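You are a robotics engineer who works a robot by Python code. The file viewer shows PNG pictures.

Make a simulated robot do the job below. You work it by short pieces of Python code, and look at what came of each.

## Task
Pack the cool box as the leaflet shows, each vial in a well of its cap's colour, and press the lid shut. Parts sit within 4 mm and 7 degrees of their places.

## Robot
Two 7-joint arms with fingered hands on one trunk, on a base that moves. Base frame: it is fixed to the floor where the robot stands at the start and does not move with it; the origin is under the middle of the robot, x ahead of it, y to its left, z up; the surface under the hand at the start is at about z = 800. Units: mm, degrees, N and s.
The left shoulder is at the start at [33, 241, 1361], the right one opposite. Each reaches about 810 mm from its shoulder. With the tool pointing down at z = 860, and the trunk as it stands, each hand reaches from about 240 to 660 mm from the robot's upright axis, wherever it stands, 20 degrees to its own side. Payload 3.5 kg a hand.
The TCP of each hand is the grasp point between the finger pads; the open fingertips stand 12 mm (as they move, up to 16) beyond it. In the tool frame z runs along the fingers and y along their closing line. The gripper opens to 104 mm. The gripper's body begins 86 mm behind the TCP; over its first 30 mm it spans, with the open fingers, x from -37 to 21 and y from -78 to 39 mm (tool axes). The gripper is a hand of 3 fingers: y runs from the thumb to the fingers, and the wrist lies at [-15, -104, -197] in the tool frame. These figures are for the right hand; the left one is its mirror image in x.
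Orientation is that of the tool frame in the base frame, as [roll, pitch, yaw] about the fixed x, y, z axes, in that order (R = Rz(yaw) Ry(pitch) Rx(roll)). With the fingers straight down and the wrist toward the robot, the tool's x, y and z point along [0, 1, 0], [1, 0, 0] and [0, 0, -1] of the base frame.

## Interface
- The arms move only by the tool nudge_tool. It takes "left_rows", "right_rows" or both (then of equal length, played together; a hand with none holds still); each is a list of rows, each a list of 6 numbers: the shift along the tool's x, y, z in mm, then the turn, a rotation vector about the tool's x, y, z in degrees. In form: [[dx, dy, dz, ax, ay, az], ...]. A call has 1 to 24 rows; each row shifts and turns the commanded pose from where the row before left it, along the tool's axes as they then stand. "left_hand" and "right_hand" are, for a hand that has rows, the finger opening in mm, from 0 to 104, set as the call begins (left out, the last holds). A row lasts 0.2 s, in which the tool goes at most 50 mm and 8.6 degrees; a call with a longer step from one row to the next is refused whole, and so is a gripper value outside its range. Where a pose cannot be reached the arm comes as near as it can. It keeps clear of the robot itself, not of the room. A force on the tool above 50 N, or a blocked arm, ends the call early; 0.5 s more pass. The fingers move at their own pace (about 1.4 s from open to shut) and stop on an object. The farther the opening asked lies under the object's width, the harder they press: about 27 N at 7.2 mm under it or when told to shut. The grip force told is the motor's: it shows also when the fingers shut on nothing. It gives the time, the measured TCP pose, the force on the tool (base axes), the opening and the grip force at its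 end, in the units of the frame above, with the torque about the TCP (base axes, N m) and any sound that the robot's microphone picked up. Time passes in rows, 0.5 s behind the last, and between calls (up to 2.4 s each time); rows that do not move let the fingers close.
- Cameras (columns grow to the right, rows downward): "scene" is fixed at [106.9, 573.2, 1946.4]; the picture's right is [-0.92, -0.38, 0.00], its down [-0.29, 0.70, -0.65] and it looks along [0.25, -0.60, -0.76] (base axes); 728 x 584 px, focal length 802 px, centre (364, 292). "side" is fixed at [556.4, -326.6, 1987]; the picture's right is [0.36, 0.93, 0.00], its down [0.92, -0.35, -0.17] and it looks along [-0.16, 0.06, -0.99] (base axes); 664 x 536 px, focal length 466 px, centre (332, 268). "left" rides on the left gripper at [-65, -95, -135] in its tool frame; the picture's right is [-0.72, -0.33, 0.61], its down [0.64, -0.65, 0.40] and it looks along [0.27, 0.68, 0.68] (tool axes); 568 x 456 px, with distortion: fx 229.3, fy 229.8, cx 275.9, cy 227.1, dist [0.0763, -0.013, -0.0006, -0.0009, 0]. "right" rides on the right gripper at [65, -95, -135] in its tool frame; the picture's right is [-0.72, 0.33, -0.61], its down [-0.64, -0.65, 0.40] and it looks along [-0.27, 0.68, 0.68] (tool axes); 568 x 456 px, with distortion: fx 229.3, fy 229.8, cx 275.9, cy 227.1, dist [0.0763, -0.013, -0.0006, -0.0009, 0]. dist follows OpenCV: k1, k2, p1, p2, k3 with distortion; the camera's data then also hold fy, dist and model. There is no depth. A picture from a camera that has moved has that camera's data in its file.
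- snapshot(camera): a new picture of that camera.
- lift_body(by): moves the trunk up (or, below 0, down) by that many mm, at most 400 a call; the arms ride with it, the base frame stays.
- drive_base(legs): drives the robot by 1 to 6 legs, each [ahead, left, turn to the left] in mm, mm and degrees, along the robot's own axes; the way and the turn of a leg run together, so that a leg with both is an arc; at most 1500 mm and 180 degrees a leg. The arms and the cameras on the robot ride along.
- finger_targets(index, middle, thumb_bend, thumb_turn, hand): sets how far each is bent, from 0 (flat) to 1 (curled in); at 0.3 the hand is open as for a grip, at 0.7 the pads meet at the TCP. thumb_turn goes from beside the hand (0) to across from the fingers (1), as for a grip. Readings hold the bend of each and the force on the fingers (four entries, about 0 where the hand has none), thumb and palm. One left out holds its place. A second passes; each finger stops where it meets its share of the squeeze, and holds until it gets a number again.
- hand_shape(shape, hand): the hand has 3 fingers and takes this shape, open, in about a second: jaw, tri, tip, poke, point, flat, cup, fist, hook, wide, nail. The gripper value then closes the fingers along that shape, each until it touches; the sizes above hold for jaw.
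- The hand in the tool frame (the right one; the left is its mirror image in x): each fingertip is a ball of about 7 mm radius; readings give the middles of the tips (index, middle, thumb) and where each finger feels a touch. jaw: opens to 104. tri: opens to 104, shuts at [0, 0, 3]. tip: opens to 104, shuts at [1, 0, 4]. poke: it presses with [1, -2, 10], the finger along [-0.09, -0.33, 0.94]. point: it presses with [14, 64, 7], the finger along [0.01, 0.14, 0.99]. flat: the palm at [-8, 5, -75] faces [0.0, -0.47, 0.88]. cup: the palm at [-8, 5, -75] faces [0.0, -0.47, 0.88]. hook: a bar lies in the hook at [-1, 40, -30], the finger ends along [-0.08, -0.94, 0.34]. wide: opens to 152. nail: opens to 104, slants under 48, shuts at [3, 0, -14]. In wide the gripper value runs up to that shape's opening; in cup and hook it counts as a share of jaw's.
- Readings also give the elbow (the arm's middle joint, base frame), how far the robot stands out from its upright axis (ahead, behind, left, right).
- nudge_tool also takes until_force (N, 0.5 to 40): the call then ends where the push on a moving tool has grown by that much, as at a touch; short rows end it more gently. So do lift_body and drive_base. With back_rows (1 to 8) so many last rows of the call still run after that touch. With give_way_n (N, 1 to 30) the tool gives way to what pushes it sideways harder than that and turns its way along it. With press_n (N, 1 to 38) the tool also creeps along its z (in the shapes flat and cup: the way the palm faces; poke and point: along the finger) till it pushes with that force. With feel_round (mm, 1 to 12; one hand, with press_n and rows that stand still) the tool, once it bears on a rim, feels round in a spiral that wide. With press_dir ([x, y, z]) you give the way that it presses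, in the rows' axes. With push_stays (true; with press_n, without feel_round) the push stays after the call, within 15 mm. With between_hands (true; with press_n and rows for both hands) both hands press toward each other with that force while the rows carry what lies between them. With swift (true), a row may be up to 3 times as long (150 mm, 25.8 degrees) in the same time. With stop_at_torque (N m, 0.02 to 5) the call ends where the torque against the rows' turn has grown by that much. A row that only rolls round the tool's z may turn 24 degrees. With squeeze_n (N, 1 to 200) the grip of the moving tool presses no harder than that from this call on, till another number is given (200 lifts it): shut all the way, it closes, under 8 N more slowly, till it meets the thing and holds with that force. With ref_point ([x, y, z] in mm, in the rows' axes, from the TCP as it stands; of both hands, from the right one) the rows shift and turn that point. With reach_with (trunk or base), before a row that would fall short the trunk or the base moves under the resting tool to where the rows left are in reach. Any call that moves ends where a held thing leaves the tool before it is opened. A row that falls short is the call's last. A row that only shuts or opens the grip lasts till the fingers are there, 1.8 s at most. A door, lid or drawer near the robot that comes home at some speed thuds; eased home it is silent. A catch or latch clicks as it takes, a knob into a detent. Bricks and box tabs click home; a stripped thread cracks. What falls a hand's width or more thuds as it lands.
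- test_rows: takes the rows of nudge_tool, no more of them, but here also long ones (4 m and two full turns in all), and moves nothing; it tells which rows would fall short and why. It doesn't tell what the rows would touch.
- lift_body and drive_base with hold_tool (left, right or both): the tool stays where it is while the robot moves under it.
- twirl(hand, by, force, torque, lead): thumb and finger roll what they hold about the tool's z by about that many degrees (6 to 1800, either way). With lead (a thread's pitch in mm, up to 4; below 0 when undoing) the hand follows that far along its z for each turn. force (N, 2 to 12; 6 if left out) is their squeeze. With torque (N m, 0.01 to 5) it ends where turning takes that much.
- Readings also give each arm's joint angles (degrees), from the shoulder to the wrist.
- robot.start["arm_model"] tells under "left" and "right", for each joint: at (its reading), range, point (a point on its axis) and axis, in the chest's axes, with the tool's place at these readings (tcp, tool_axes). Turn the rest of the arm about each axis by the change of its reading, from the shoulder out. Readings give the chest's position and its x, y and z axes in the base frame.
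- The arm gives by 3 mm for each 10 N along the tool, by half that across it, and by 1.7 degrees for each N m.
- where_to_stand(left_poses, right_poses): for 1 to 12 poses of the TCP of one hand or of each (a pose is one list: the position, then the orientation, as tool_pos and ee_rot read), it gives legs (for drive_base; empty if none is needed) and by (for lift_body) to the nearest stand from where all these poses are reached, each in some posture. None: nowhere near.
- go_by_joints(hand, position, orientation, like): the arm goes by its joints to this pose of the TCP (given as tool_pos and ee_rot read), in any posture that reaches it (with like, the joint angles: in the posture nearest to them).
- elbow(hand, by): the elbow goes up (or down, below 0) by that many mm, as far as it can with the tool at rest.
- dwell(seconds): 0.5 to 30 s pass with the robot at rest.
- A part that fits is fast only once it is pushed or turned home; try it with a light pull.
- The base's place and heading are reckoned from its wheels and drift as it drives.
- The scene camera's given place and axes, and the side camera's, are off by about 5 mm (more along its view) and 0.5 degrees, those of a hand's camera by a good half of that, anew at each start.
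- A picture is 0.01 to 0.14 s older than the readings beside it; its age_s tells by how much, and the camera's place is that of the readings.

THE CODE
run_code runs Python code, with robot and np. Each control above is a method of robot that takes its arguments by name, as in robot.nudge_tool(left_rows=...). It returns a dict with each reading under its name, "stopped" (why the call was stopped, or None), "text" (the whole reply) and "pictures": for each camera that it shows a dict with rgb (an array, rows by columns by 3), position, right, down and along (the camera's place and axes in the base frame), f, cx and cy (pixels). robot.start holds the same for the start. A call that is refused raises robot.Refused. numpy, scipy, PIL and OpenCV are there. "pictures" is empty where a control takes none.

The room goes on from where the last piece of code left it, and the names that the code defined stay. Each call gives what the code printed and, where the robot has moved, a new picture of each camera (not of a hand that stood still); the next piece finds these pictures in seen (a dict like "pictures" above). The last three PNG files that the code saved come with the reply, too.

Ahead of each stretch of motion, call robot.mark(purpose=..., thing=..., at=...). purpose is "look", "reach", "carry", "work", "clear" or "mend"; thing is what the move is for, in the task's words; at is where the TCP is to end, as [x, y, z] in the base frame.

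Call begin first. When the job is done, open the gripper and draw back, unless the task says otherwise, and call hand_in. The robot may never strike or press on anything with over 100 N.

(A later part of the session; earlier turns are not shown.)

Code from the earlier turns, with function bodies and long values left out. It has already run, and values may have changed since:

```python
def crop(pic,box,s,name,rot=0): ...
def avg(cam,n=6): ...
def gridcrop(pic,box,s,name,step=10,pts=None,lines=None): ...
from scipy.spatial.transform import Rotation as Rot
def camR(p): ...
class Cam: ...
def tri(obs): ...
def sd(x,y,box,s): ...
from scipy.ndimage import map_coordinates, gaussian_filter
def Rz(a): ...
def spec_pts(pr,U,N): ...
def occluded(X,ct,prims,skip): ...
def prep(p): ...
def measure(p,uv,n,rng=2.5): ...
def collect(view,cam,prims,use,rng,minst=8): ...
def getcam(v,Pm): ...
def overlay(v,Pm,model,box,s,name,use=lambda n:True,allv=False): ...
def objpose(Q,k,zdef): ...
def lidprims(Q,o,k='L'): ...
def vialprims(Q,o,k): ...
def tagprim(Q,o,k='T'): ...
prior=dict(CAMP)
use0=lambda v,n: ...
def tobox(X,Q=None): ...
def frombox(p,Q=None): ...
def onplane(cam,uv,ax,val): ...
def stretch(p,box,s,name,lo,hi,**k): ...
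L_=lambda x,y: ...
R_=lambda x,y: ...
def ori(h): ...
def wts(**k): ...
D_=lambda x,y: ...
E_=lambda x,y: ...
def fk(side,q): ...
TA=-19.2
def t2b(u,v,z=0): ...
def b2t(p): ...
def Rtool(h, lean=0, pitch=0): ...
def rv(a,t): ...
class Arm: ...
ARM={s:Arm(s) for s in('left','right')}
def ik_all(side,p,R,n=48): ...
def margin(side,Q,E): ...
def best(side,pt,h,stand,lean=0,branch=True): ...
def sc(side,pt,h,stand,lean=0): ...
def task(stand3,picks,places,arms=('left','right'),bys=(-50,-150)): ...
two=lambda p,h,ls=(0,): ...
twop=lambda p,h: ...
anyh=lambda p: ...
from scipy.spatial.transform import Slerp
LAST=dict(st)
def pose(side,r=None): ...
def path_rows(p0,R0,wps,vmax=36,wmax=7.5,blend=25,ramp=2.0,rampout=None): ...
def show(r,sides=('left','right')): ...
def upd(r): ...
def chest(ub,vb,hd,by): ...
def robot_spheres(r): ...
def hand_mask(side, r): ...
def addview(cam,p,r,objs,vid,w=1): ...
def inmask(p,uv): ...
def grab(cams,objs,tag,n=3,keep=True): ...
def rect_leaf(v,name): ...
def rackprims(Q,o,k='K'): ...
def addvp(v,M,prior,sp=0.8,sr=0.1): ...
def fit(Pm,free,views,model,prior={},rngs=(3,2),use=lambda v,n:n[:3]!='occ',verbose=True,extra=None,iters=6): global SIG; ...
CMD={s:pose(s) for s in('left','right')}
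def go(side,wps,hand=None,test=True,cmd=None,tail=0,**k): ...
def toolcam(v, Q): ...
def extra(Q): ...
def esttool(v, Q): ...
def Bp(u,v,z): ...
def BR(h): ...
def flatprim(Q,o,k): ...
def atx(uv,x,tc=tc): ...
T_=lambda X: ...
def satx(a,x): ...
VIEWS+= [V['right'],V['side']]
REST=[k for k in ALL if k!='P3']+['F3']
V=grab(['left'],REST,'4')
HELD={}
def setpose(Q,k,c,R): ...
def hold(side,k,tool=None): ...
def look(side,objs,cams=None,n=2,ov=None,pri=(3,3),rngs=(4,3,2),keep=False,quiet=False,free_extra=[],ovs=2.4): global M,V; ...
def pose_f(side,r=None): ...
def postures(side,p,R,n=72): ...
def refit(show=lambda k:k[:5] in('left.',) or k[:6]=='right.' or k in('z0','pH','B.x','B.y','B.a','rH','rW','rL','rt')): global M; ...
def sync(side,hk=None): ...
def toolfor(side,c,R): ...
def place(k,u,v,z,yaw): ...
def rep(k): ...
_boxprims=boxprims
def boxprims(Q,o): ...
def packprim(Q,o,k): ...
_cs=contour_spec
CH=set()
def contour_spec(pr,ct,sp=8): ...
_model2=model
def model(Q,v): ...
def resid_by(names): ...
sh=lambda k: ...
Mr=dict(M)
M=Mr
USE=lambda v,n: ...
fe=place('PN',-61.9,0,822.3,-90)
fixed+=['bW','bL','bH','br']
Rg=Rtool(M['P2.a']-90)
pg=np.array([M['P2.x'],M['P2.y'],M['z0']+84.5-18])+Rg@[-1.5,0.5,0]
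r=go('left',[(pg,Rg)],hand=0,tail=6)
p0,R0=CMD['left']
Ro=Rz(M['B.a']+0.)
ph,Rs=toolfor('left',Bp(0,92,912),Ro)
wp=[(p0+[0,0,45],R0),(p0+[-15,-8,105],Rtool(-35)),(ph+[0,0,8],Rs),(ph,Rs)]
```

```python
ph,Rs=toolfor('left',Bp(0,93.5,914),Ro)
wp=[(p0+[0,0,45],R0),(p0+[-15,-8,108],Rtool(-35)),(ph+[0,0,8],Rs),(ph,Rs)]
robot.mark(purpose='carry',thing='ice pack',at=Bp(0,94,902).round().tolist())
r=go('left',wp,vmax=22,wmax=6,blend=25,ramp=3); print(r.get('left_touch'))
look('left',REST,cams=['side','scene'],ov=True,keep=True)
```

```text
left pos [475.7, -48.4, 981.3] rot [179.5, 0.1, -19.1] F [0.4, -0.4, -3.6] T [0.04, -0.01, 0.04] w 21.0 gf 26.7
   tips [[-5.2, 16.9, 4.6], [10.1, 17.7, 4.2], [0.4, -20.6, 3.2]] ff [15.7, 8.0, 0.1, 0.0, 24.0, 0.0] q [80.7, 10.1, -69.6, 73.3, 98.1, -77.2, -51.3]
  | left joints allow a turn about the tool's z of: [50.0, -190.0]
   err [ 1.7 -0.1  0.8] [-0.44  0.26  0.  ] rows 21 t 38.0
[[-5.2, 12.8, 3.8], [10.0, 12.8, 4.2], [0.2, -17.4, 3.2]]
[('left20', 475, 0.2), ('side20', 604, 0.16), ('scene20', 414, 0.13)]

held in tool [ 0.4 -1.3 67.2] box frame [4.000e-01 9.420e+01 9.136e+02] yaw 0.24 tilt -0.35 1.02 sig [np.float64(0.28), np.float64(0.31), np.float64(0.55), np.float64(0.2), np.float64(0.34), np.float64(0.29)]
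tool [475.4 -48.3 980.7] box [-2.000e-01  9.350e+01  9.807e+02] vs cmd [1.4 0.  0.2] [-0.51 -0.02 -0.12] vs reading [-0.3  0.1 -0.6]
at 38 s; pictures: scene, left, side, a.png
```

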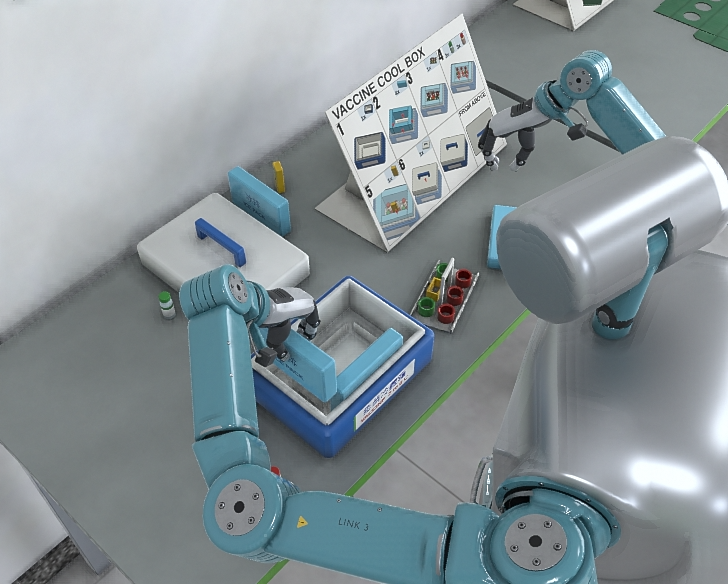

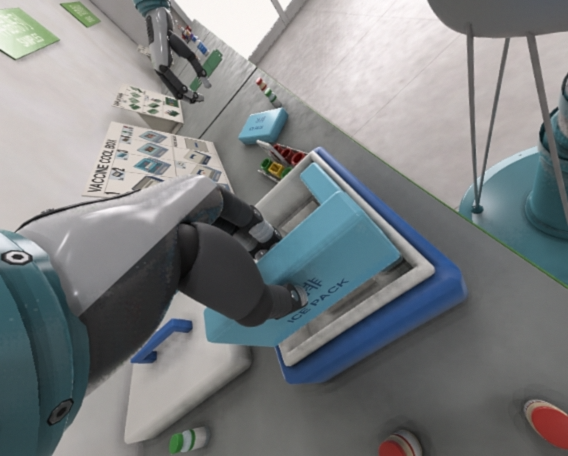

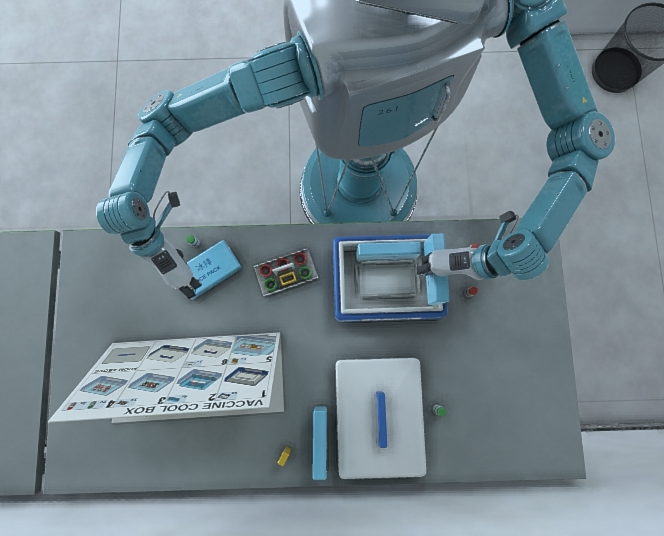

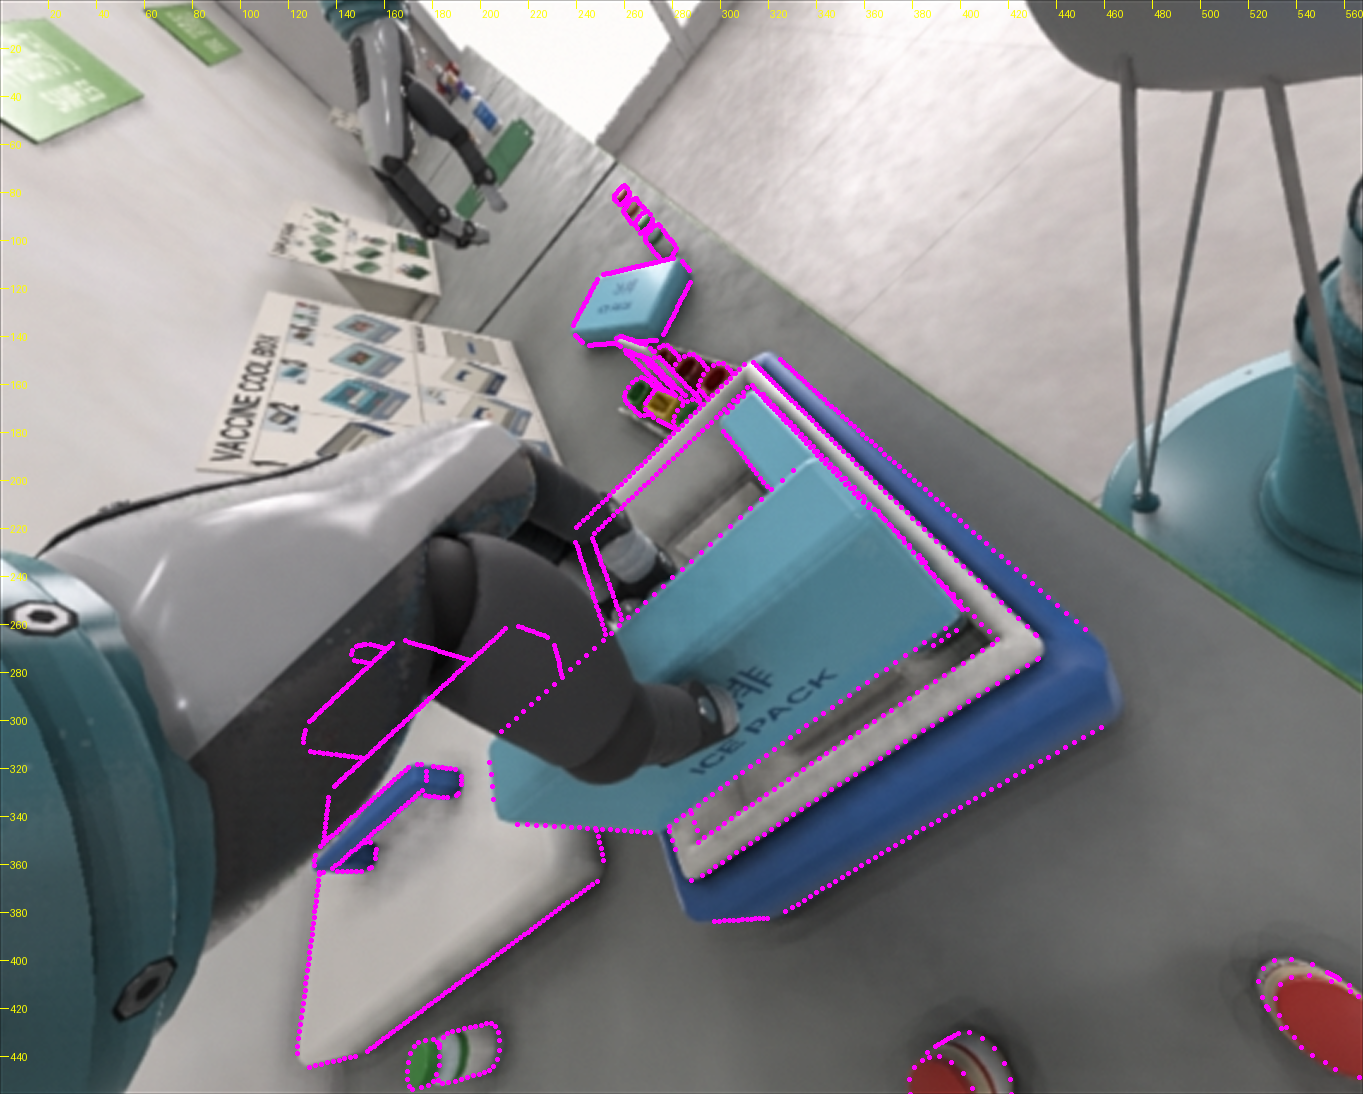

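```python
VIEWS+=[V['side'],V['scene']]; refit(); sync('left')
w1=toolfor('left',Bp(0,93.6,895),Ro); w2=toolfor('left',Bp(0,93.9,835),Ro); w2[0][2]=902.6
print(tobox(w1[0]),tobox(w2[0]))
r=go('left',[w1,w2],vmax=6,wmax=1,blend=3,ramp=1,until_force=5,tail=2); print(r.get('left_touch'),r.get('left_mean force'))
_h=HELD['left']; look('left',REST,cams=['side','scene'],ov=(180,130,480,400),ovs=4,pri=(1,0.5))
```

```text
[('scene0', 669, 0.12), ('side0', 762, 0.14), ('left0', 381, 0.09), ('right0', 439, 0.14), ('left1', 289, 0.1), ('right1', 287, 0.16), ('scene1', 575, 0.11), ('right2', 184, 0.13), ('right3', 388, 0.16), ('side3', 712, 0.15), ('left4', 106, 0.14), ('left15', 403, 0.11), ('side15', 683, 0.16), ('left19', 140, 0.21), ('scene19', 504, 0.12), ('side19', 649, 0.16), ('left20', 474, 0.18), ('side20', 605, 0.16), ('scene20', 417, 0.13)]
left.x -0.28±0.48; left.y -1.89±0.42; left.z -4.14±0.56; left.a -0.25±0.07; left.b -0.08±0.06; left.c 0.02±0.07; right.x -1.23±0.55; right.y -1.39±0.49; right.z 1.78±0.87; right.a -0.11±0.07; right.b 0.11±0.07; right.c -0.19±0.07; z0 800.87±0.62; pH 84.50±0.27; B.x 444.75±0.43; B.y -137.02±0.38; B.a -19.09±0.08; rW 174.30±0.35; rL 240.53±0.41; rH 86.73±0.51; rt 10.18±0.23
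held [ 0.  -1.6 67. ] box [4.000e-01 9.420e+01 9.136e+02] yaw 0.24 tilt -0.35 1.05
[ -1.4368713   92.13270922 961.98858707] [ -1.4368713   92.43270922 902.6       ]
left pos [472.9, -48.7, 903.0] rot [-179.8, -0.7, -18.9] F [-0.4, 0.4, -3.7] T [0.01, 0.02, 0.02] w 21.0 gf 27.0
   tips [[-5.2, 16.9, 4.6], [10.4, 18.1, 4.2], [0.5, -21.4, 2.3]] ff [17.3, 8.8, 0.0, 0.1, 26.0, 0.0] q [73.2, 9.6, -72.2, 70.7, 93.0, -71.6, -56.6]
  | left joints allow a turn about the tool's z of: [50.0, -190.0]
   err [-0.7  0.5  0.4] [0.47 0.35 0.57] rows 17 t 41.8
[[-4.5, 14.0, 5.2], [11.5, 13.8, 3.7], [1.2, -16.6, 3.4]] [0.11, 0.22, -3.84]
[('left21', 349, 0.22), ('side21', 591, 0.17), ('scene21', 433, 0.13)]

held in tool [-0.5 -2.3 67.1] box frame [-7.000e-01  9.500e+01  8.359e+02] yaw 0.69 tilt 0.18 0.59 sig [np.float64(0.46), np.float64(0.6), np.float64(0.61), np.float64(0.4), np.float64(0.44), np.float64(0.38)]
tool [473.9 -49.2 903. ] box [ -1.2  92.5 903. ] vs cmd [ 0.2 -0.   0.4] [0.37 0.21 0.4 ] vs reading [ 1.  -0.5 -0. ]
at 42 s; pictures: scene, left, side, a.png
```

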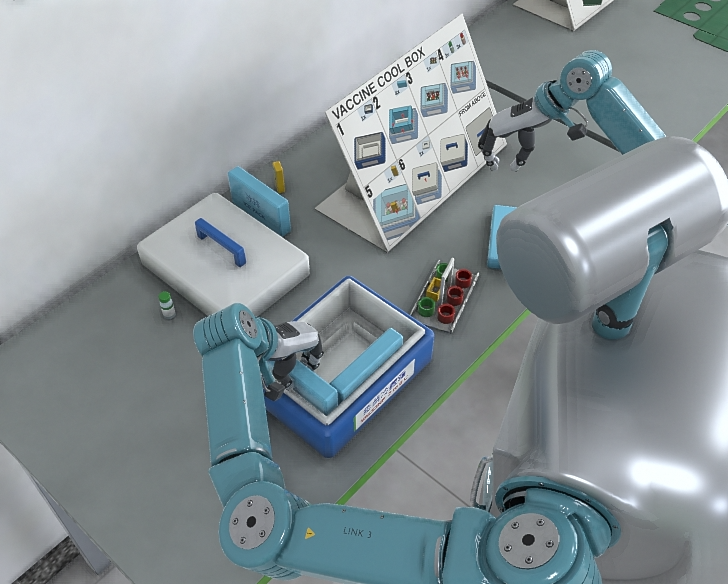

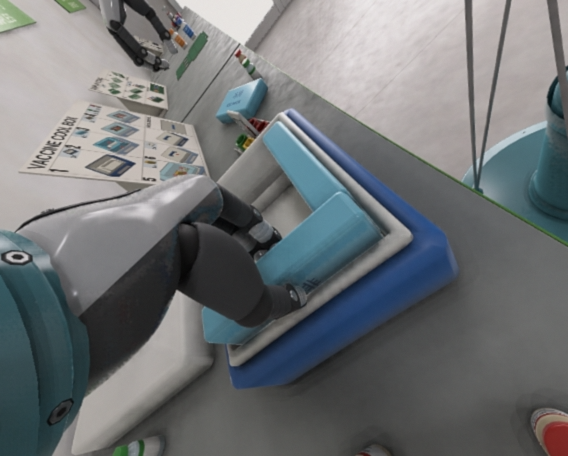

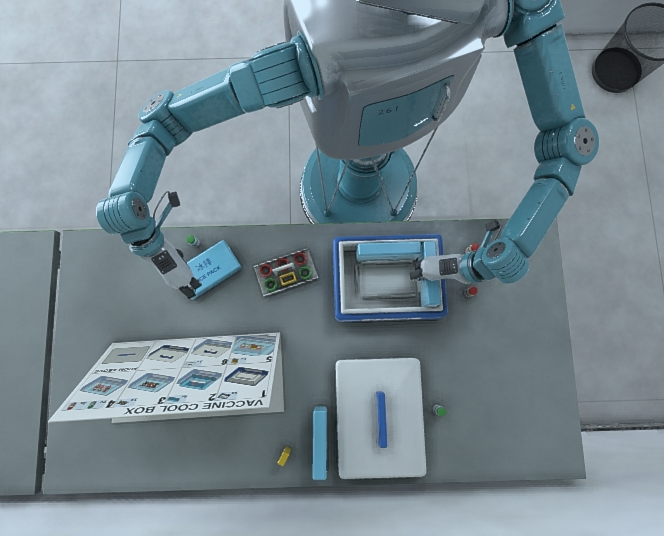

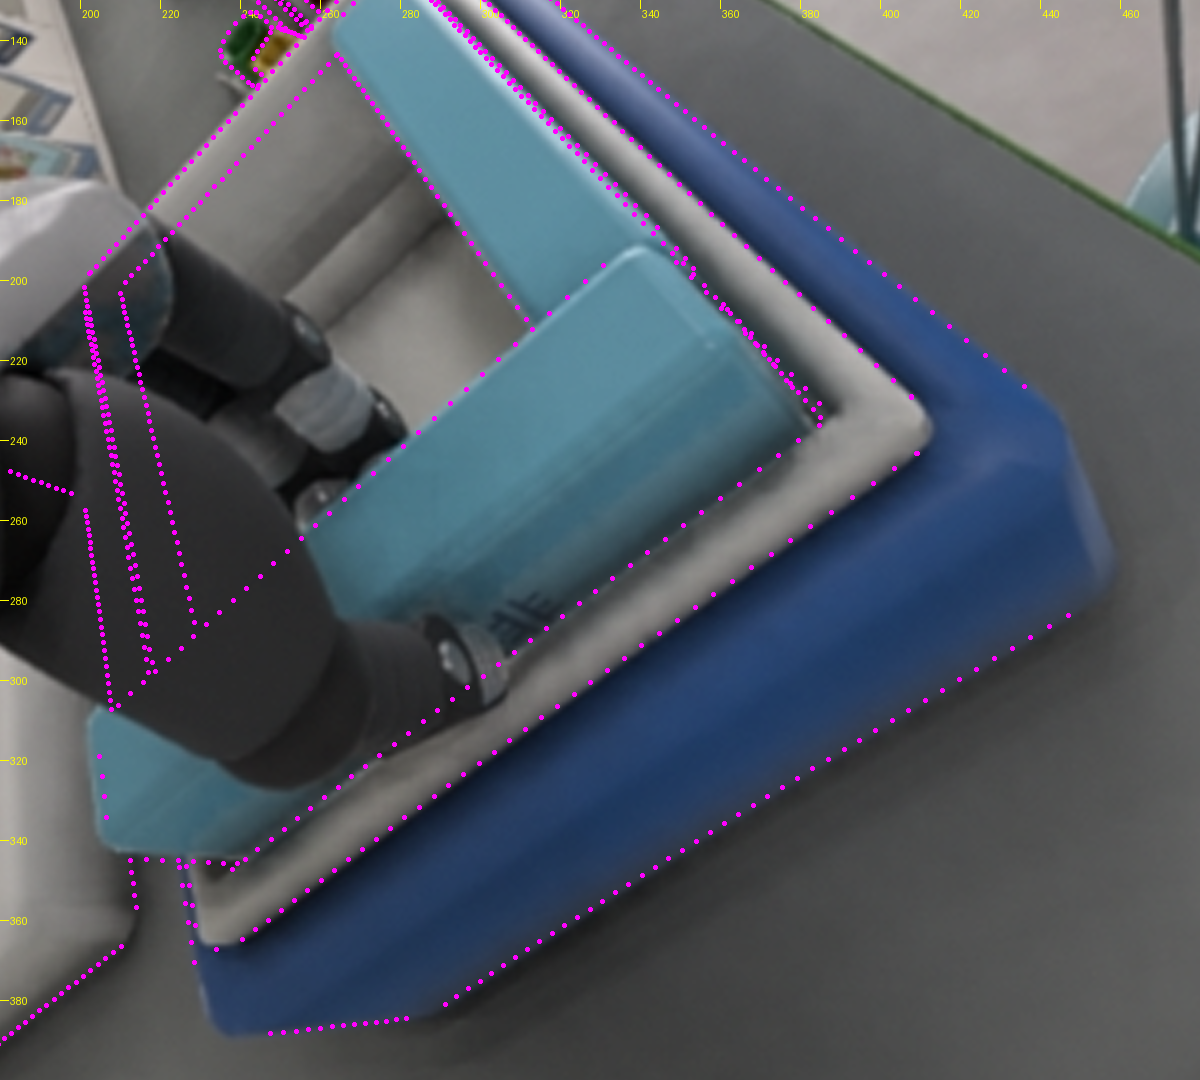

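```python
p0,R0=CMD['left']
r=go('left',[(p0,R0)],hand=0,squeeze_n=1,tail=5); print(r.get('left_mean force'))
del HELD['left']
robot.mark(purpose='clear',thing='ice pack',at=(p0+[0,0,45]).round().tolist())
r=upd(robot.nudge_tool(left_rows=[[0]*6],left_hand=44,squeeze_n=200)); show(r,['left'])
fe=place('PL',0,94,822.3,0); REST.append('PL')
look('left',REST,cams=['side','scene'],ov=(180,130,480,400),ovs=4,free_extra=fe); rep('PL')
```

```text
left pos [473.8, -48.4, 903.1] rot [-179.9, -0.8, -19.0] F [0.5, -0.3, -1.5] T [0.01, -0.01, 0.02] w 24.6 gf 1.3
   tips [[-4.9, 18.9, 4.3], [11.8, 19.3, 3.6], [1.1, -24.3, 3.3]] ff [1.3, 0.7, 0.0, 0.1, 2.0, 0.1] q [73.3, 9.6, -72.2, 70.8, 93.0, -71.7, -56.6]
  | left joints allow a turn about the tool's z of: [50.0, -190.0]
   err [0.2 0.8 0.5] [0.34 0.28 0.47] rows 6 t 43.4
[-0.02, -0.13, -2.75]
left pos [473.9, -49.2, 903.8] rot [-179.8, -0.8, -18.9] F [0.4, -0.5, -0.4] T [-0.02, 0.0, 0.0] w 42.5 gf 0.1
   tips [[-5.9, 29.3, 3.6], [10.9, 29.2, 3.3], [0.2, -30.6, 4.6]] ff [0.1, 0.1, 0.0, 0.0, 0.0, 0.1] q [73.2, 9.6, -72.2, 70.6, 93.0, -71.6, -56.6]
  | left joints allow a turn about the tool's z of: [50.0, -190.0]
[('left22', 351, 0.2), ('side22', 584, 0.16), ('scene22', 437, 0.13)]
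PL.x 474.41±1.04; PL.y -47.61±2.14; PL.z 822.17±0.75; PL.a -19.36±0.45; PL.rx -0.10±1.70; PL.ry 0.49±0.69
tool [473.9 -49.3 903.1] box [ -1.2  92.4 903.1] vs cmd [ 0.3 -0.1  0.5] [0.35 0.16 0.39] vs reading [-0.  -0.1 -0.7]
PL box [ -1.2  94.2 822.2] yaw -0.26 tilt -0.10 0.49
at 45 s; pictures: scene, left, side, a.png
```

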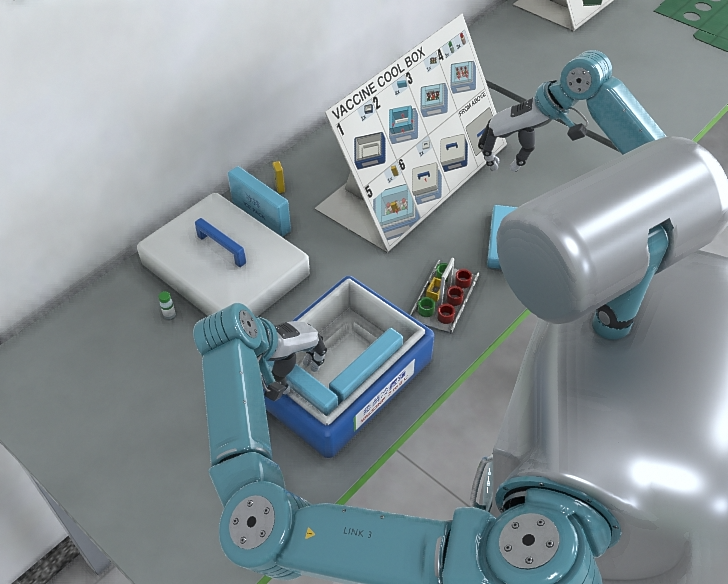

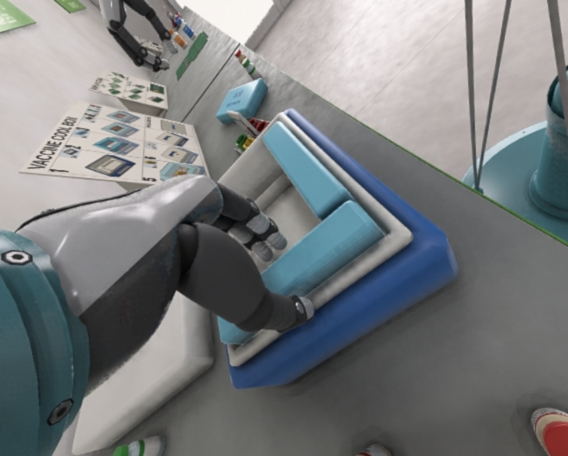

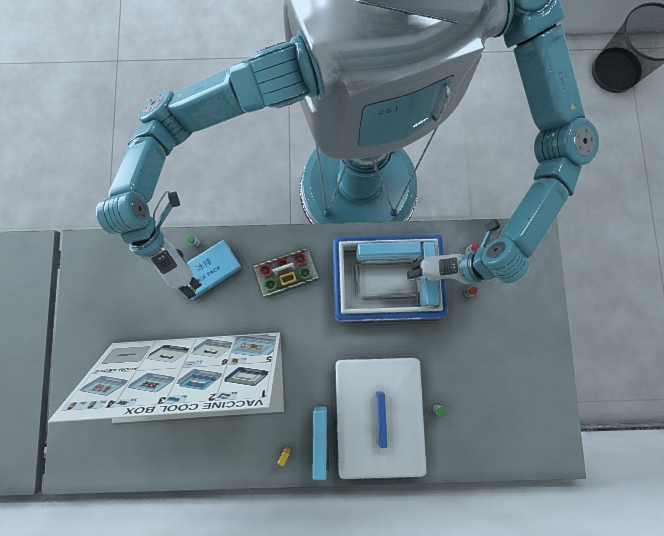

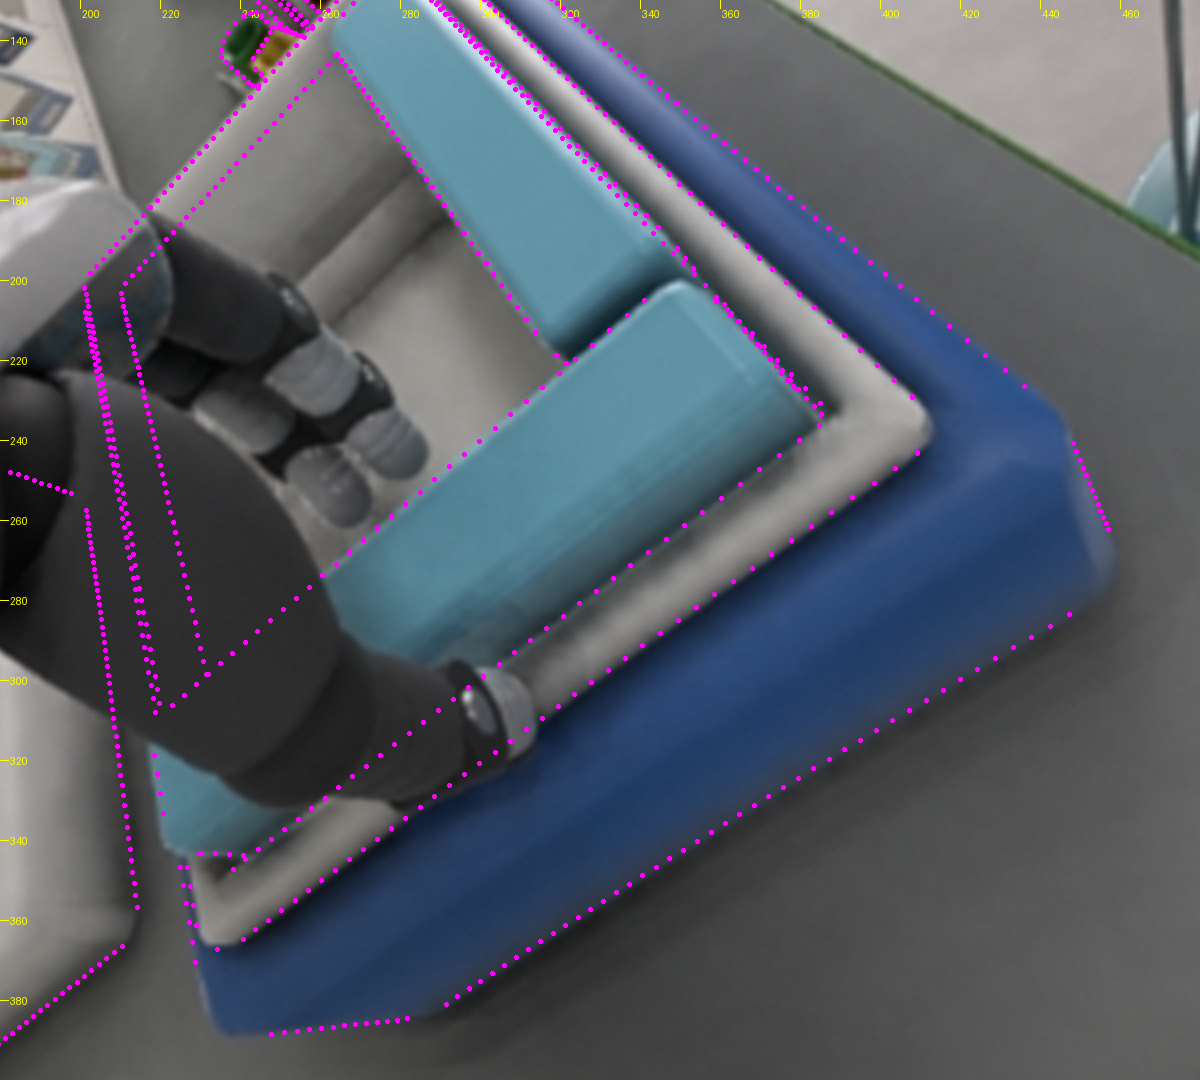

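```python
prior['PL.z']=(822.3,0.7)
# table edge from hand-camera pictures: boundary between grey top and green band
def edge_pts(v,vs):
    cam=getcam(v,M); im=prep(v); out=[]
    for vv in vs:
        us=np.arange(300,322,0.2); X=np.array([t2b(u,vv,M['z0']) for u in us]); Y=(X-cam.t)@cam.R
        if (Y[:,2]<20).any(): continue
        uv=cam.proj(X)
        if not inmask(v,uv).all(): continue
        c=np.stack([map_coordinates(im[...,k],[uv[:,1]-.5,uv[:,0]-.5],order=1) for k in range(3)],1)
        g=np.linalg.norm(c[6:]-c[:-6],axis=1); gr=c[:,1]-c[:,2]
        out.append((vv,round(us[3:-3][g.argmax()],1),round(us[gr.argmax()],1),int(gr.max())))
    return out
for v in VIEWS:
    if v['id'] in('right0','right1','left15','left20','left1','scene0','side0'): print(v['id'],edge_pts(v,[-500,-420,-340,-260,-180,-100,100,250,350]))
def bestR(side,p,R):
    Rc_=np.array(LAST['chest axes']).T; pc_=np.array(LAST['chest position'])
    Q,E,L=ik_all(side,Rc_.T@(p-pc_),Rc_.T@R,72)
    if len(Q)==0: return None
    m=margin(side,Q,E); m=np.where(Q[:,5]>20,-90,m); i=m.argmax(); return round(m[i]),round(L),Q[i].round().tolist(),(pc_+Rc_@E[i]).round().tolist()
def Rup(th): return Rtool(TA+180)@rv([1,0,0],np.radians(90-th))
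print((Rz(-TA)@Rup(0)).round(2))
for vv in(-335,):
    for th in(0,20,45,70,90):
        t=np.radians(th); p=t2b(363-68*np.cos(t)+15*np.sin(t),vv,803+68*np.sin(t)+15*np.cos(t)); print(vv,th,bestR('right',p,Rup(th)))
print(LAST['right_joint angles'])
gridcrop([v for v in VIEWS if v['id']=='right1'][0],(0,260,140,456),6,'a.png')
```

```text
scene0 [(-500, np.float64(308.4), np.float64(303.2), 72), (-420, np.float64(309.0), np.float64(303.0), 77), (-340, np.float64(307.2), np.float64(303.2), 75), (-260, np.float64(306.8), np.float64(303.2), 69), (-180, np.float64(309.4), np.float64(303.8), 68), (-100, np.float64(309.4), np.float64(302.8), 70), (250, np.float64(309.6), np.float64(304.2), 74)]
side0 [(-420, np.float64(307.4), np.float64(309.4), 4), (-340, np.float64(308.2), np.float64(309.0), 5), (-260, np.float64(307.8), np.float64(311.2), 4), (-180, np.float64(302.0), np.float64(310.8), 4), (-100, np.float64(308.4), np.float64(310.4), 0), (100, np.float64(308.6), np.float64(310.6), -2), (250, np.float64(310.0), np.float64(309.4), 6), (350, np.float64(308.8), np.float64(309.6), 4)]
right0 [(-420, np.float64(307.0), np.float64(307.6), 54), (-340, np.float64(307.4), np.float64(307.8), 55)]
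left1 [(250, np.float64(308.6), np.float64(309.2), 34), (350, np.float64(308.0), np.float64(309.4), 35)]
right1 [(-420, np.float64(307.2), np.float64(307.8), 69), (-340, np.float64(307.4), np.float64(307.8), 64)]
left15 []
left20 [(-500, np.float64(302.8), np.float64(308.4), 8), (-420, np.float64(304.2), np.float64(308.2), 9), (-340, np.float64(307.8), np.float64(308.2), 11), (-260, np.float64(308.4), np.float64(309.4), 13), (-180, np.float64(308.6), np.float64(309.2), 12), (-100, np.float64(308.6), np.float64(308.8), 15), (100, np.float64(311.0), np.float64(309.6), 25)]
[[ 0. -0.  1.]
 [-1. -0.  0.]
 [ 0. -1. -0.]]
-335 0 (17, 311, [21.0, 75.0, -122.0, 127.0, -59.0, -94.0, -38.0], [73.0, -526.0, 1107.0])
-335 20 (0, 233, [-57.0, -8.0, 36.0, 144.0, 34.0, -52.0, 170.0], [-198.0, -216.0, 1057.0])
-335 45 (-5, 213, [-25.0, 3.0, 46.0, 149.0, 31.0, -115.0, 176.0], [-81.0, -276.0, 945.0])
-335 70 (13, 294, [108.0, -8.0, 125.0, 131.0, -95.0, -55.0, 87.0], [363.0, -221.0, 1248.0])
-335 90 (22, 388, [84.0, 86.0, -104.0, 108.0, 105.0, -93.0, -141.0], [111.0, -539.0, 1190.0])
[-26.3, 48.7, 64.5, 110.6, 79.4, -87.0, -25.5]
at 45 s; pictures: a.png
```

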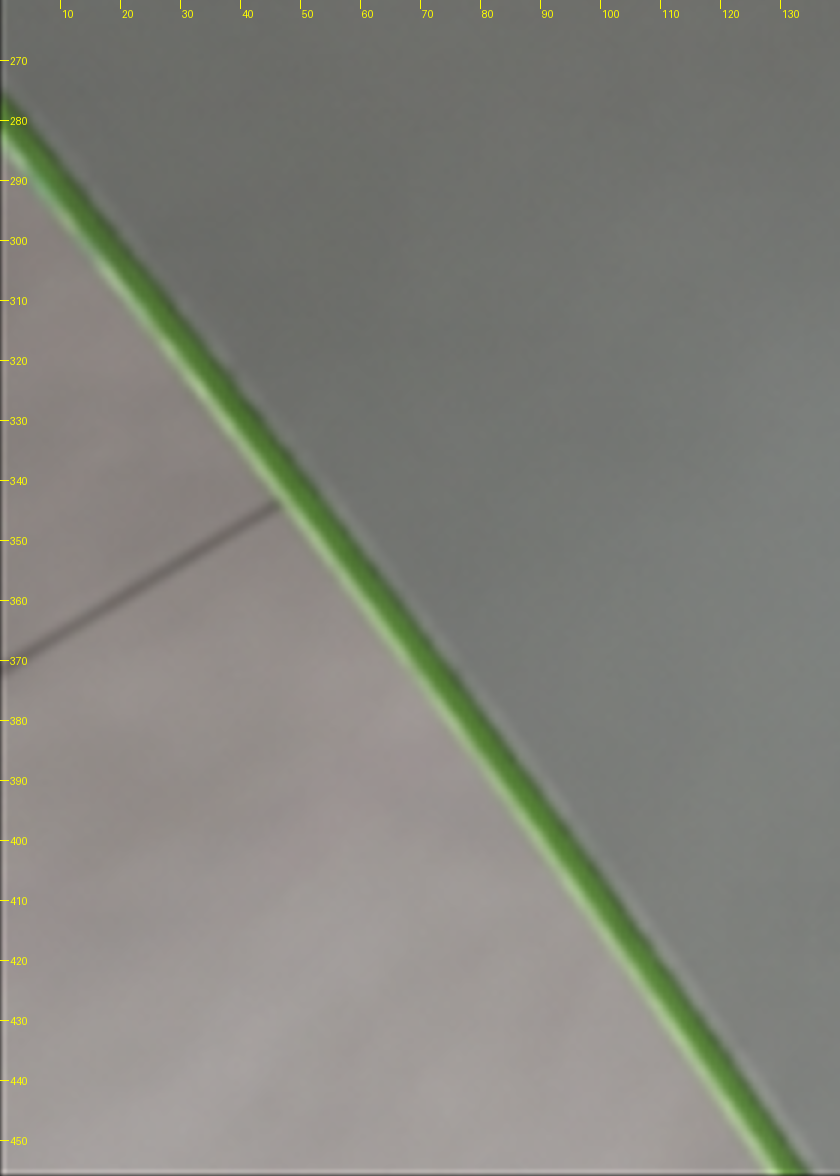

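```python
def dp(side,poses,stand,q0=None,maxstep=28,n=72):
    c,Rch=chest(*stand) if stand is not None else (np.array(LAST['chest position']),np.array(LAST['chest axes']).T)
    prev=None; hist=[]
    for p,R in poses:
        Q,E,L=ik_all(side,Rch.T@(p-c),Rch.T@R,n)
        if len(Q)==0: return -99,None
        m=np.minimum(margin(side,Q,E),575-L)
        if prev is None:
            val=m.copy(); bk=None
            if q0 is not None: val=np.where(abs(Q-q0).max(1)<maxstep,val,-99)
        else:
            D=abs(Q[:,None]-prev[0][None]).max(2); Vv=np.where(D<maxstep,prev[1][None]-D*1e-3,-99); bk=Vv.argmax(1); val=np.minimum(m,Vv.max(1))
        prev=(Q,val); hist.append((Q,bk))
    i=val.argmax(); b=val[i]; qs=[]
    for Q,bk in hist[::-1]:
        qs.append(Q[i]); i=bk[i] if bk is not None else i
    return b,np.array(qs[::-1])
def arc(vv,top):
    out=[]
    for th in np.arange(0,91,5):
        t=np.radians(th); p=t2b(362-68*np.cos(t)+15*np.sin(t),vv,803+68*np.sin(t)+15*np.cos(t))
        out.append((p,Rup(th) if top else Rtool(TA)@rv([1,0,0],-np.radians(90-th))))
    return out
print((Rz(-TA)@arc(-335,0)[0][1]).round(2))
for top in(1,0):
  for vv in(-335,-680):
    for stnd in [(0,0,19.2,by) for by in(50,0,-75,-150,-225,-300)]+[(0,0,0,-150),(0,0,0,-250),(0,0,-20,-150),(0,0,-20,-250),(-80,0,19.2,-150),(-80,0,19.2,-250)]:
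        b,qs=dp('right',arc(vv,top),stnd); print(top,vv,stnd,round(b),'' if qs is None or b<0 else (qs[0].round().tolist(),qs[-1].round().tolist()))
```

```text
[[ 0.  0.  1.]
 [ 1. -0. -0.]
 [ 0.  1. -0.]]
1 -335 (0, 0, 19.2, 50) 14 ([-15.0, 45.0, -71.0, 74.0, -68.0, -61.0, -31.0], [33.0, 55.0, -71.0, 64.0, 90.0, -84.0, -158.0])
1 -335 (0, 0, 19.2, 0) 21 ([-16.0, 54.0, -73.0, 90.0, -63.0, -68.0, -36.0], [33.0, 63.0, -65.0, 79.0, 90.0, -88.0, -151.0])
1 -335 (0, 0, 19.2, -75) 7 ([-51.0, -12.0, 29.0, 110.0, -92.0, 16.0, -79.0], [10.0, 65.0, -24.0, 96.0, -96.0, 106.0, 36.0])
1 -335 (0, 0, 19.2, -150) -6 
1 -335 (0, 0, 19.2, -225) -17 
1 -335 (0, 0, 19.2, -300) -23 
1 -335 (0, 0, 0, -150) -2 
1 -335 (0, 0, 0, -250) -19 
1 -335 (0, 0, -20, -150) 9 ([-15.0, 47.0, -30.0, 125.0, -13.0, -35.0, -132.0], [89.0, 17.0, -105.0, 61.0, 106.0, -105.0, -155.0])
1 -335 (0, 0, -20, -250) -8 
1 -335 (-80, 0, 19.2, -150) 2 ([52.0, -18.0, 139.0, 127.0, 30.0, -107.0, 67.0], [69.0, -9.0, 81.0, 87.0, -95.0, -111.0, 116.0])
1 -335 (-80, 0, 19.2, -250) -13 
1 -680 (0, 0, 19.2, 50) -99 
1 -680 (0, 0, 19.2, 0) -99 
1 -680 (0, 0, 19.2, -75) -99 
1 -680 (0, 0, 19.2, -150) -99 
1 -680 (0, 0, 19.2, -225) -1 
1 -680 (0, 0, 19.2, -300) 11 ([151.0, 85.0, 74.0, 76.0, -71.0, -102.0, 35.0], [93.0, 57.0, 80.0, 40.0, -110.0, -104.0, 97.0])
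1 -680 (0, 0, 0, -150) -99 
1 -680 (0, 0, 0, -250) -99 
1 -680 (0, 0, -20, -150) -99 
1 -680 (0, 0, -20, -250) -99 
1 -680 (-80, 0, 19.2, -150) -99 
1 -680 (-80, 0, 19.2, -250) -99 
0 -335 (0, 0, 19.2, 50) -99 
0 -335 (0, 0, 19.2, 0) -99 
0 -335 (0, 0, 19.2, -75) -99 
0 -335 (0, 0, 19.2, -150) 0 
0 -335 (0, 0, 19.2, -225) -11 
0 -335 (0, 0, 19.2, -300) -16 
0 -335 (0, 0, 0, -150) 3 ([-22.0, 6.0, 13.0, 70.0, 0.0, 86.0, 14.0], [-5.0, 19.0, 17.0, 135.0, 25.0, -89.0, 2.0])
0 -335 (0, 0, 0, -250) -13 
0 -335 (0, 0, -20, -150) 14 ([-7.0, 15.0, -14.0, 65.0, 5.0, 79.0, 10.0], [18.0, 16.0, -12.0, 119.0, 21.0, -89.0, 2.0])
0 -335 (0, 0, -20, -250) -4 
0 -335 (-80, 0, 19.2, -150) 7 ([-24.0, 5.0, 25.0, 66.0, 10.0, 87.0, 13.0], [-12.0, 18.0, 42.0, 131.0, 32.0, -86.0, -0.0])
0 -335 (-80, 0, 19.2, -250) -7 
0 -680 (0, 0, 19.2, 50) -99 
0 -680 (0, 0, 19.2, 0) -99 
0 -680 (0, 0, 19.2, -75) -99 
0 -680 (0, 0, 19.2, -150) -99 
0 -680 (0, 0, 19.2, -225) -99 
0 -680 (0, 0, 19.2, -300) -99 
0 -680 (0, 0, 0, -150) -99 
0 -680 (0, 0, 0, -250) -99 
0 -680 (0, 0, -20, -150) -99 
0 -680 (0, 0, -20, -250) -99 
0 -680 (-80, 0, 19.2, -150) -99 
0 -680 (-80, 0, 19.2, -250) -99
at 45 s; pictures: none, as the robot has not moved
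```

```python
def dense(wps,step=20,ang=6):
    out=[wps[0]]
    for (p,R),(q,S_) in zip(wps[:-1],wps[1:]):
        n=int(max(1,np.ceil(max(np.linalg.norm(q-p)/step,np.degrees(Rot.from_matrix(R.T@S_).magnitude())/ang))))
        sl=Slerp([0,1],Rot.from_matrix([R,S_]))
        out+=[(p+(q-p)*f,sl(f).as_matrix()) for f in np.arange(1,n+1)/n]
    return out
def RT(h,th=90,lean=0): return Rtool(TA+h,lean)@rv([1,0,0],-np.radians(90-th))
def prof(side,poses,stand):
    b,qs=dp(side,poses,stand,maxstep=30)
    if qs is None: return 'unreachable'
    return round(b),np.minimum(qs-ARM[side].rng[:,0],ARM[side].rng[:,1]-qs).min(1).round()[::3].tolist()
for vv in(-335,-350):
  pick=[(t2b(427,-437,822),RT(31.7)),(t2b(365,-345,835),RT(25)),(t2b(321,vv,822),RT(0))]
  trans=[(t2b(321,vv,822),RT(0)),(t2b(321,vv,860),RT(0,75)),(t2b(270,vv,860),RT(0,30)),(t2b(250,vv,816),RT(0,0)),(t2b(294,vv,816),RT(0,0))]
  A=arc(vv,0); rise=A[:8]+[(t2b(400,vv-20,900),RT(10,65)),(t2b(470,vv-10,950),RT(35,90)),(t2b(465,-75,990),RT(90))]
  for stnd in [(0,0,19.2,by) for by in(-110,-130,-150)]+[(0,0,0,-130),(0,0,0,-150),(-60,0,10,-150)]:
    print(vv,stnd,[prof('right',dense(w),stnd)[0] for w in(pick,trans,rise)])
print(prof('right',dense(trans),(0,0,19.2,-150)),prof('right',dense(rise),(0,0,19.2,-150)))
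```

```text
-335 (0, 0, 19.2, -110) [11, 4, 10]
-335 (0, 0, 19.2, -130) [7, 4, 12]
-335 (0, 0, 19.2, -150) [3, 0, 9]
-335 (0, 0, 0, -130) [11, 5, 15]
-335 (0, 0, 0, -150) [7, 1, 11]
-335 (-60, 0, 10, -150) [11, 4, 15]
-350 (0, 0, 19.2, -110) [12, 2, 9]
-350 (0, 0, 19.2, -130) [9, 6, 13]
-350 (0, 0, 19.2, -150) [5, 2, 11]
-350 (0, 0, 0, -130) [12, 6, 17]
-350 (0, 0, 0, -150) [9, 2, 13]
-350 (-60, 0, 10, -150) [13, 6, 17]
(2, [5.0, 2.0, 3.0, 3.0, 7.0, 14.0, 15.0]) (11, [19.0, 21.0, 13.0, 14.0, 12.0, 13.0, 16.0, 17.0, 15.0, 14.0, 13.0, 14.0])
at 45 s; pictures: none, as the robot has not moved
```

```python
def hand_spheres(side,w,shape='jaw',tips=None):
    sg=1 if side=='right' else -1; a=w/2+7; f=np.clip((w-20)/84,-0.25,1); out=[]
    def chain(pts,rads,nm):
        for (p,q),(r1,r2) in zip(zip(pts[:-1],pts[1:]),zip(rads[:-1],rads[1:])):
            for t in np.linspace(0,1,6): out.append((np.array(p)+(np.array(q)-np.array(p))*t,r1+(r2-r1)*t,nm))
    chain([(6,a,4.5),(6.5,a+8.5-10*f,-10),(8,33+15*f,-34),(10,20,-72)],[7,7.5,8.3,11],'index')
    if shape=='jaw': chain([(-11,a,4.5),(-11,a+13-8*f,-9),(-12,44+20*f,-32),(-14,20,-76)],[7,7.5,8.5,11],'middle')
    chain([(0,-a,6),(0,-a-11+12*f,-17),(0,-37-12*f,-45),(0,-30-5*f,-84)],[7.5,8.5,11.5,16],'thumb')
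    for p,r_ in [((-4,15,-85),27),((-5,-15,-102),30),((-8,-45,-122),34),((-15,-68,-149),48),((-15,-104,-197),58),((65,-95,-135),22),((35,-85,-148),12)]: out.append((np.array(p,float),r_,'body'))
    return np.array([o[0] for o in out])*[sg,1,1],np.array([o[1] for o in out]),[o[2] for o in out]
def sdist(pr,X):
    k,c,R,h,r=pr[:5]; Y=(X-c)@R
    if k=='box': q=abs(Y)-(np.array(h)-r); return np.linalg.norm(np.maximum(q,0),axis=1)+np.minimum(q.max(1),0)-r
    q=np.stack([np.hypot(Y[:,0],Y[:,1])-h,abs(Y[:,2])-r],1); return np.linalg.norm(np.maximum(q,0),axis=1)+np.minimum(q.max(1),0)
def obstacles(objs):
    o=model(M,{'objs':objs}); o.pop('Bblue',None)
    if 'B' in objs:
        R=Rz(M['B.a']); c=np.array([M['B.x'],M['B.y'],M['z0']+40.5])
        for s in(-1,1):
            o['wallx%d'%s]=('box',c+R@[s*89,0,0],R,(12,134.5,40.5),1); o['wally%d'%s]=('box',c+R@[0,s*122.5,0],R,(101,12,40.5),1)
    for k in objs:
        if k[0]=='K':
            c,R=objpose(M,k,M['z0']); o[k+'base']=('box',c+R@[0,0,5],R,(41,75,5),0.5)
    o['table']=('box',t2b(308.7+325,-160,M['z0']-15),Rz(TA),(325,625,15),0.5)
    return o
def boxpts(h,step=8):
    g=[np.linspace(-a,a,int(2*a/step)+2) for a in h]; X=np.stack(np.meshgrid(*g,indexing='ij'),-1).reshape(-1,3)
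    return X[(abs(abs(X)-np.array(h))<1e-6).any(1)]
def clear(side,poses,w,objs,held=None,shape='jaw',skip=(),top=5):
    ob=obstacles(objs); C,rad,nm=hand_spheres(side,w,shape); res={}
    if held is not None: C=np.vstack([C,held]); rad=np.concatenate([rad,np.zeros(len(held))]); nm=nm+['held']*len(held)
    nm=np.array(nm)
    for i,(p,R) in enumerate(poses):
        X=p+C@R.T
        for n,pr in ob.items():
            if n in skip: continue
            d=sdist(pr,X)-rad
            for g in set(nm):
                dd=d[nm==g].min()
                if dd<res.get((n,g),(1e9,))[0]: res[(n,g)]=(dd,i)
    print('clear:',', '.join('%s/%s %.1f@%d'%(k[0],k[1],*v) for k,v in sorted(res.items(),key=lambda x:x[1][0])[:top]),'of',len(poses))
def test_poses(side,poses,cmd=None):
    p,R=cmd or CMD[side]; rows=[]
    for a,b in poses:
        rows.append([float(x) for x in np.concatenate([R.T@(a-p),Rot.from_matrix(R.T@b).as_rotvec(degrees=True)])]); p,R=a,b
    print(robot.test_rows(**{side+'_rows':rows})['text'].split('\n')[0])
VV=-362
cF=np.array([M['F3.x'],M['F3.y'],M['z0']+15]); RF=Rtool(M['F3.a']-90); print(b2t(cF))
gF=cF+[0,0,5]+RF@[1.5,0,0]
OTH=[k for k in REST if k!='F3']
heldF=(boxpts((75,42.2,15))+[-1.5,0,5])
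pick=[(gF+[0,0,45],RF),(gF,RF)]
clear('right',dense([CMD['right']]+pick,5),98,REST)
slide=[(gF,RF),(gF+[0,0,8],RF),(t2b(385,-385,829),RT(31.7)),(t2b(345,-362,829),RT(20)),(t2b(320,VV+1.5,827),RT(0)),(t2b(320,VV+1.5,821),RT(0))]
clear('right',dense(slide,5),84,OTH,heldF,skip=('table',))
trans=[(t2b(320,VV,821),RT(0)),(t2b(328,VV,862),RT(0,82)),(t2b(320,VV,880),RT(0,50)),(t2b(275,VV,872),RT(0,22)),(t2b(250,VV,840),RT(0,5)),(t2b(252,VV,816),RT(0,0)),(t2b(294,VV,816),RT(0,0))]
test_poses('right',pick+slide[1:]+trans[1:]+arc(VV,0)[2:8:2]+[(t2b(400,VV-10,900),RT(10,65)),(t2b(470,VV,950),RT(35,90)),(t2b(465,-75,990),RT(90))])
```

```text
[ 426.15618471 -437.59281038  815.87184281]
clear: g2body/thumb 5.7@34, F3/thumb 5.8@34, F3/index 5.8@34, table/thumb 6.5@34, F3/middle 6.7@33 of 35
clear: g2body/held 2.8@21, g2cap/held 8.7@21, g2body/thumb 10.0@4, g2cap/thumb 10.2@4, Kbase/held 16.0@7 of 35
right hand would fall short: row 10, 11, 12, 13, 14, 15, 16, 17 (row 10: the arm would meet the robot's body; short by 19.0 mm and 11.0 degrees; another posture of the arm reaches the last pose; with reach_with the robot looks for a place from which the rows are in reach)
at 45 s; pictures: scene, side
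```

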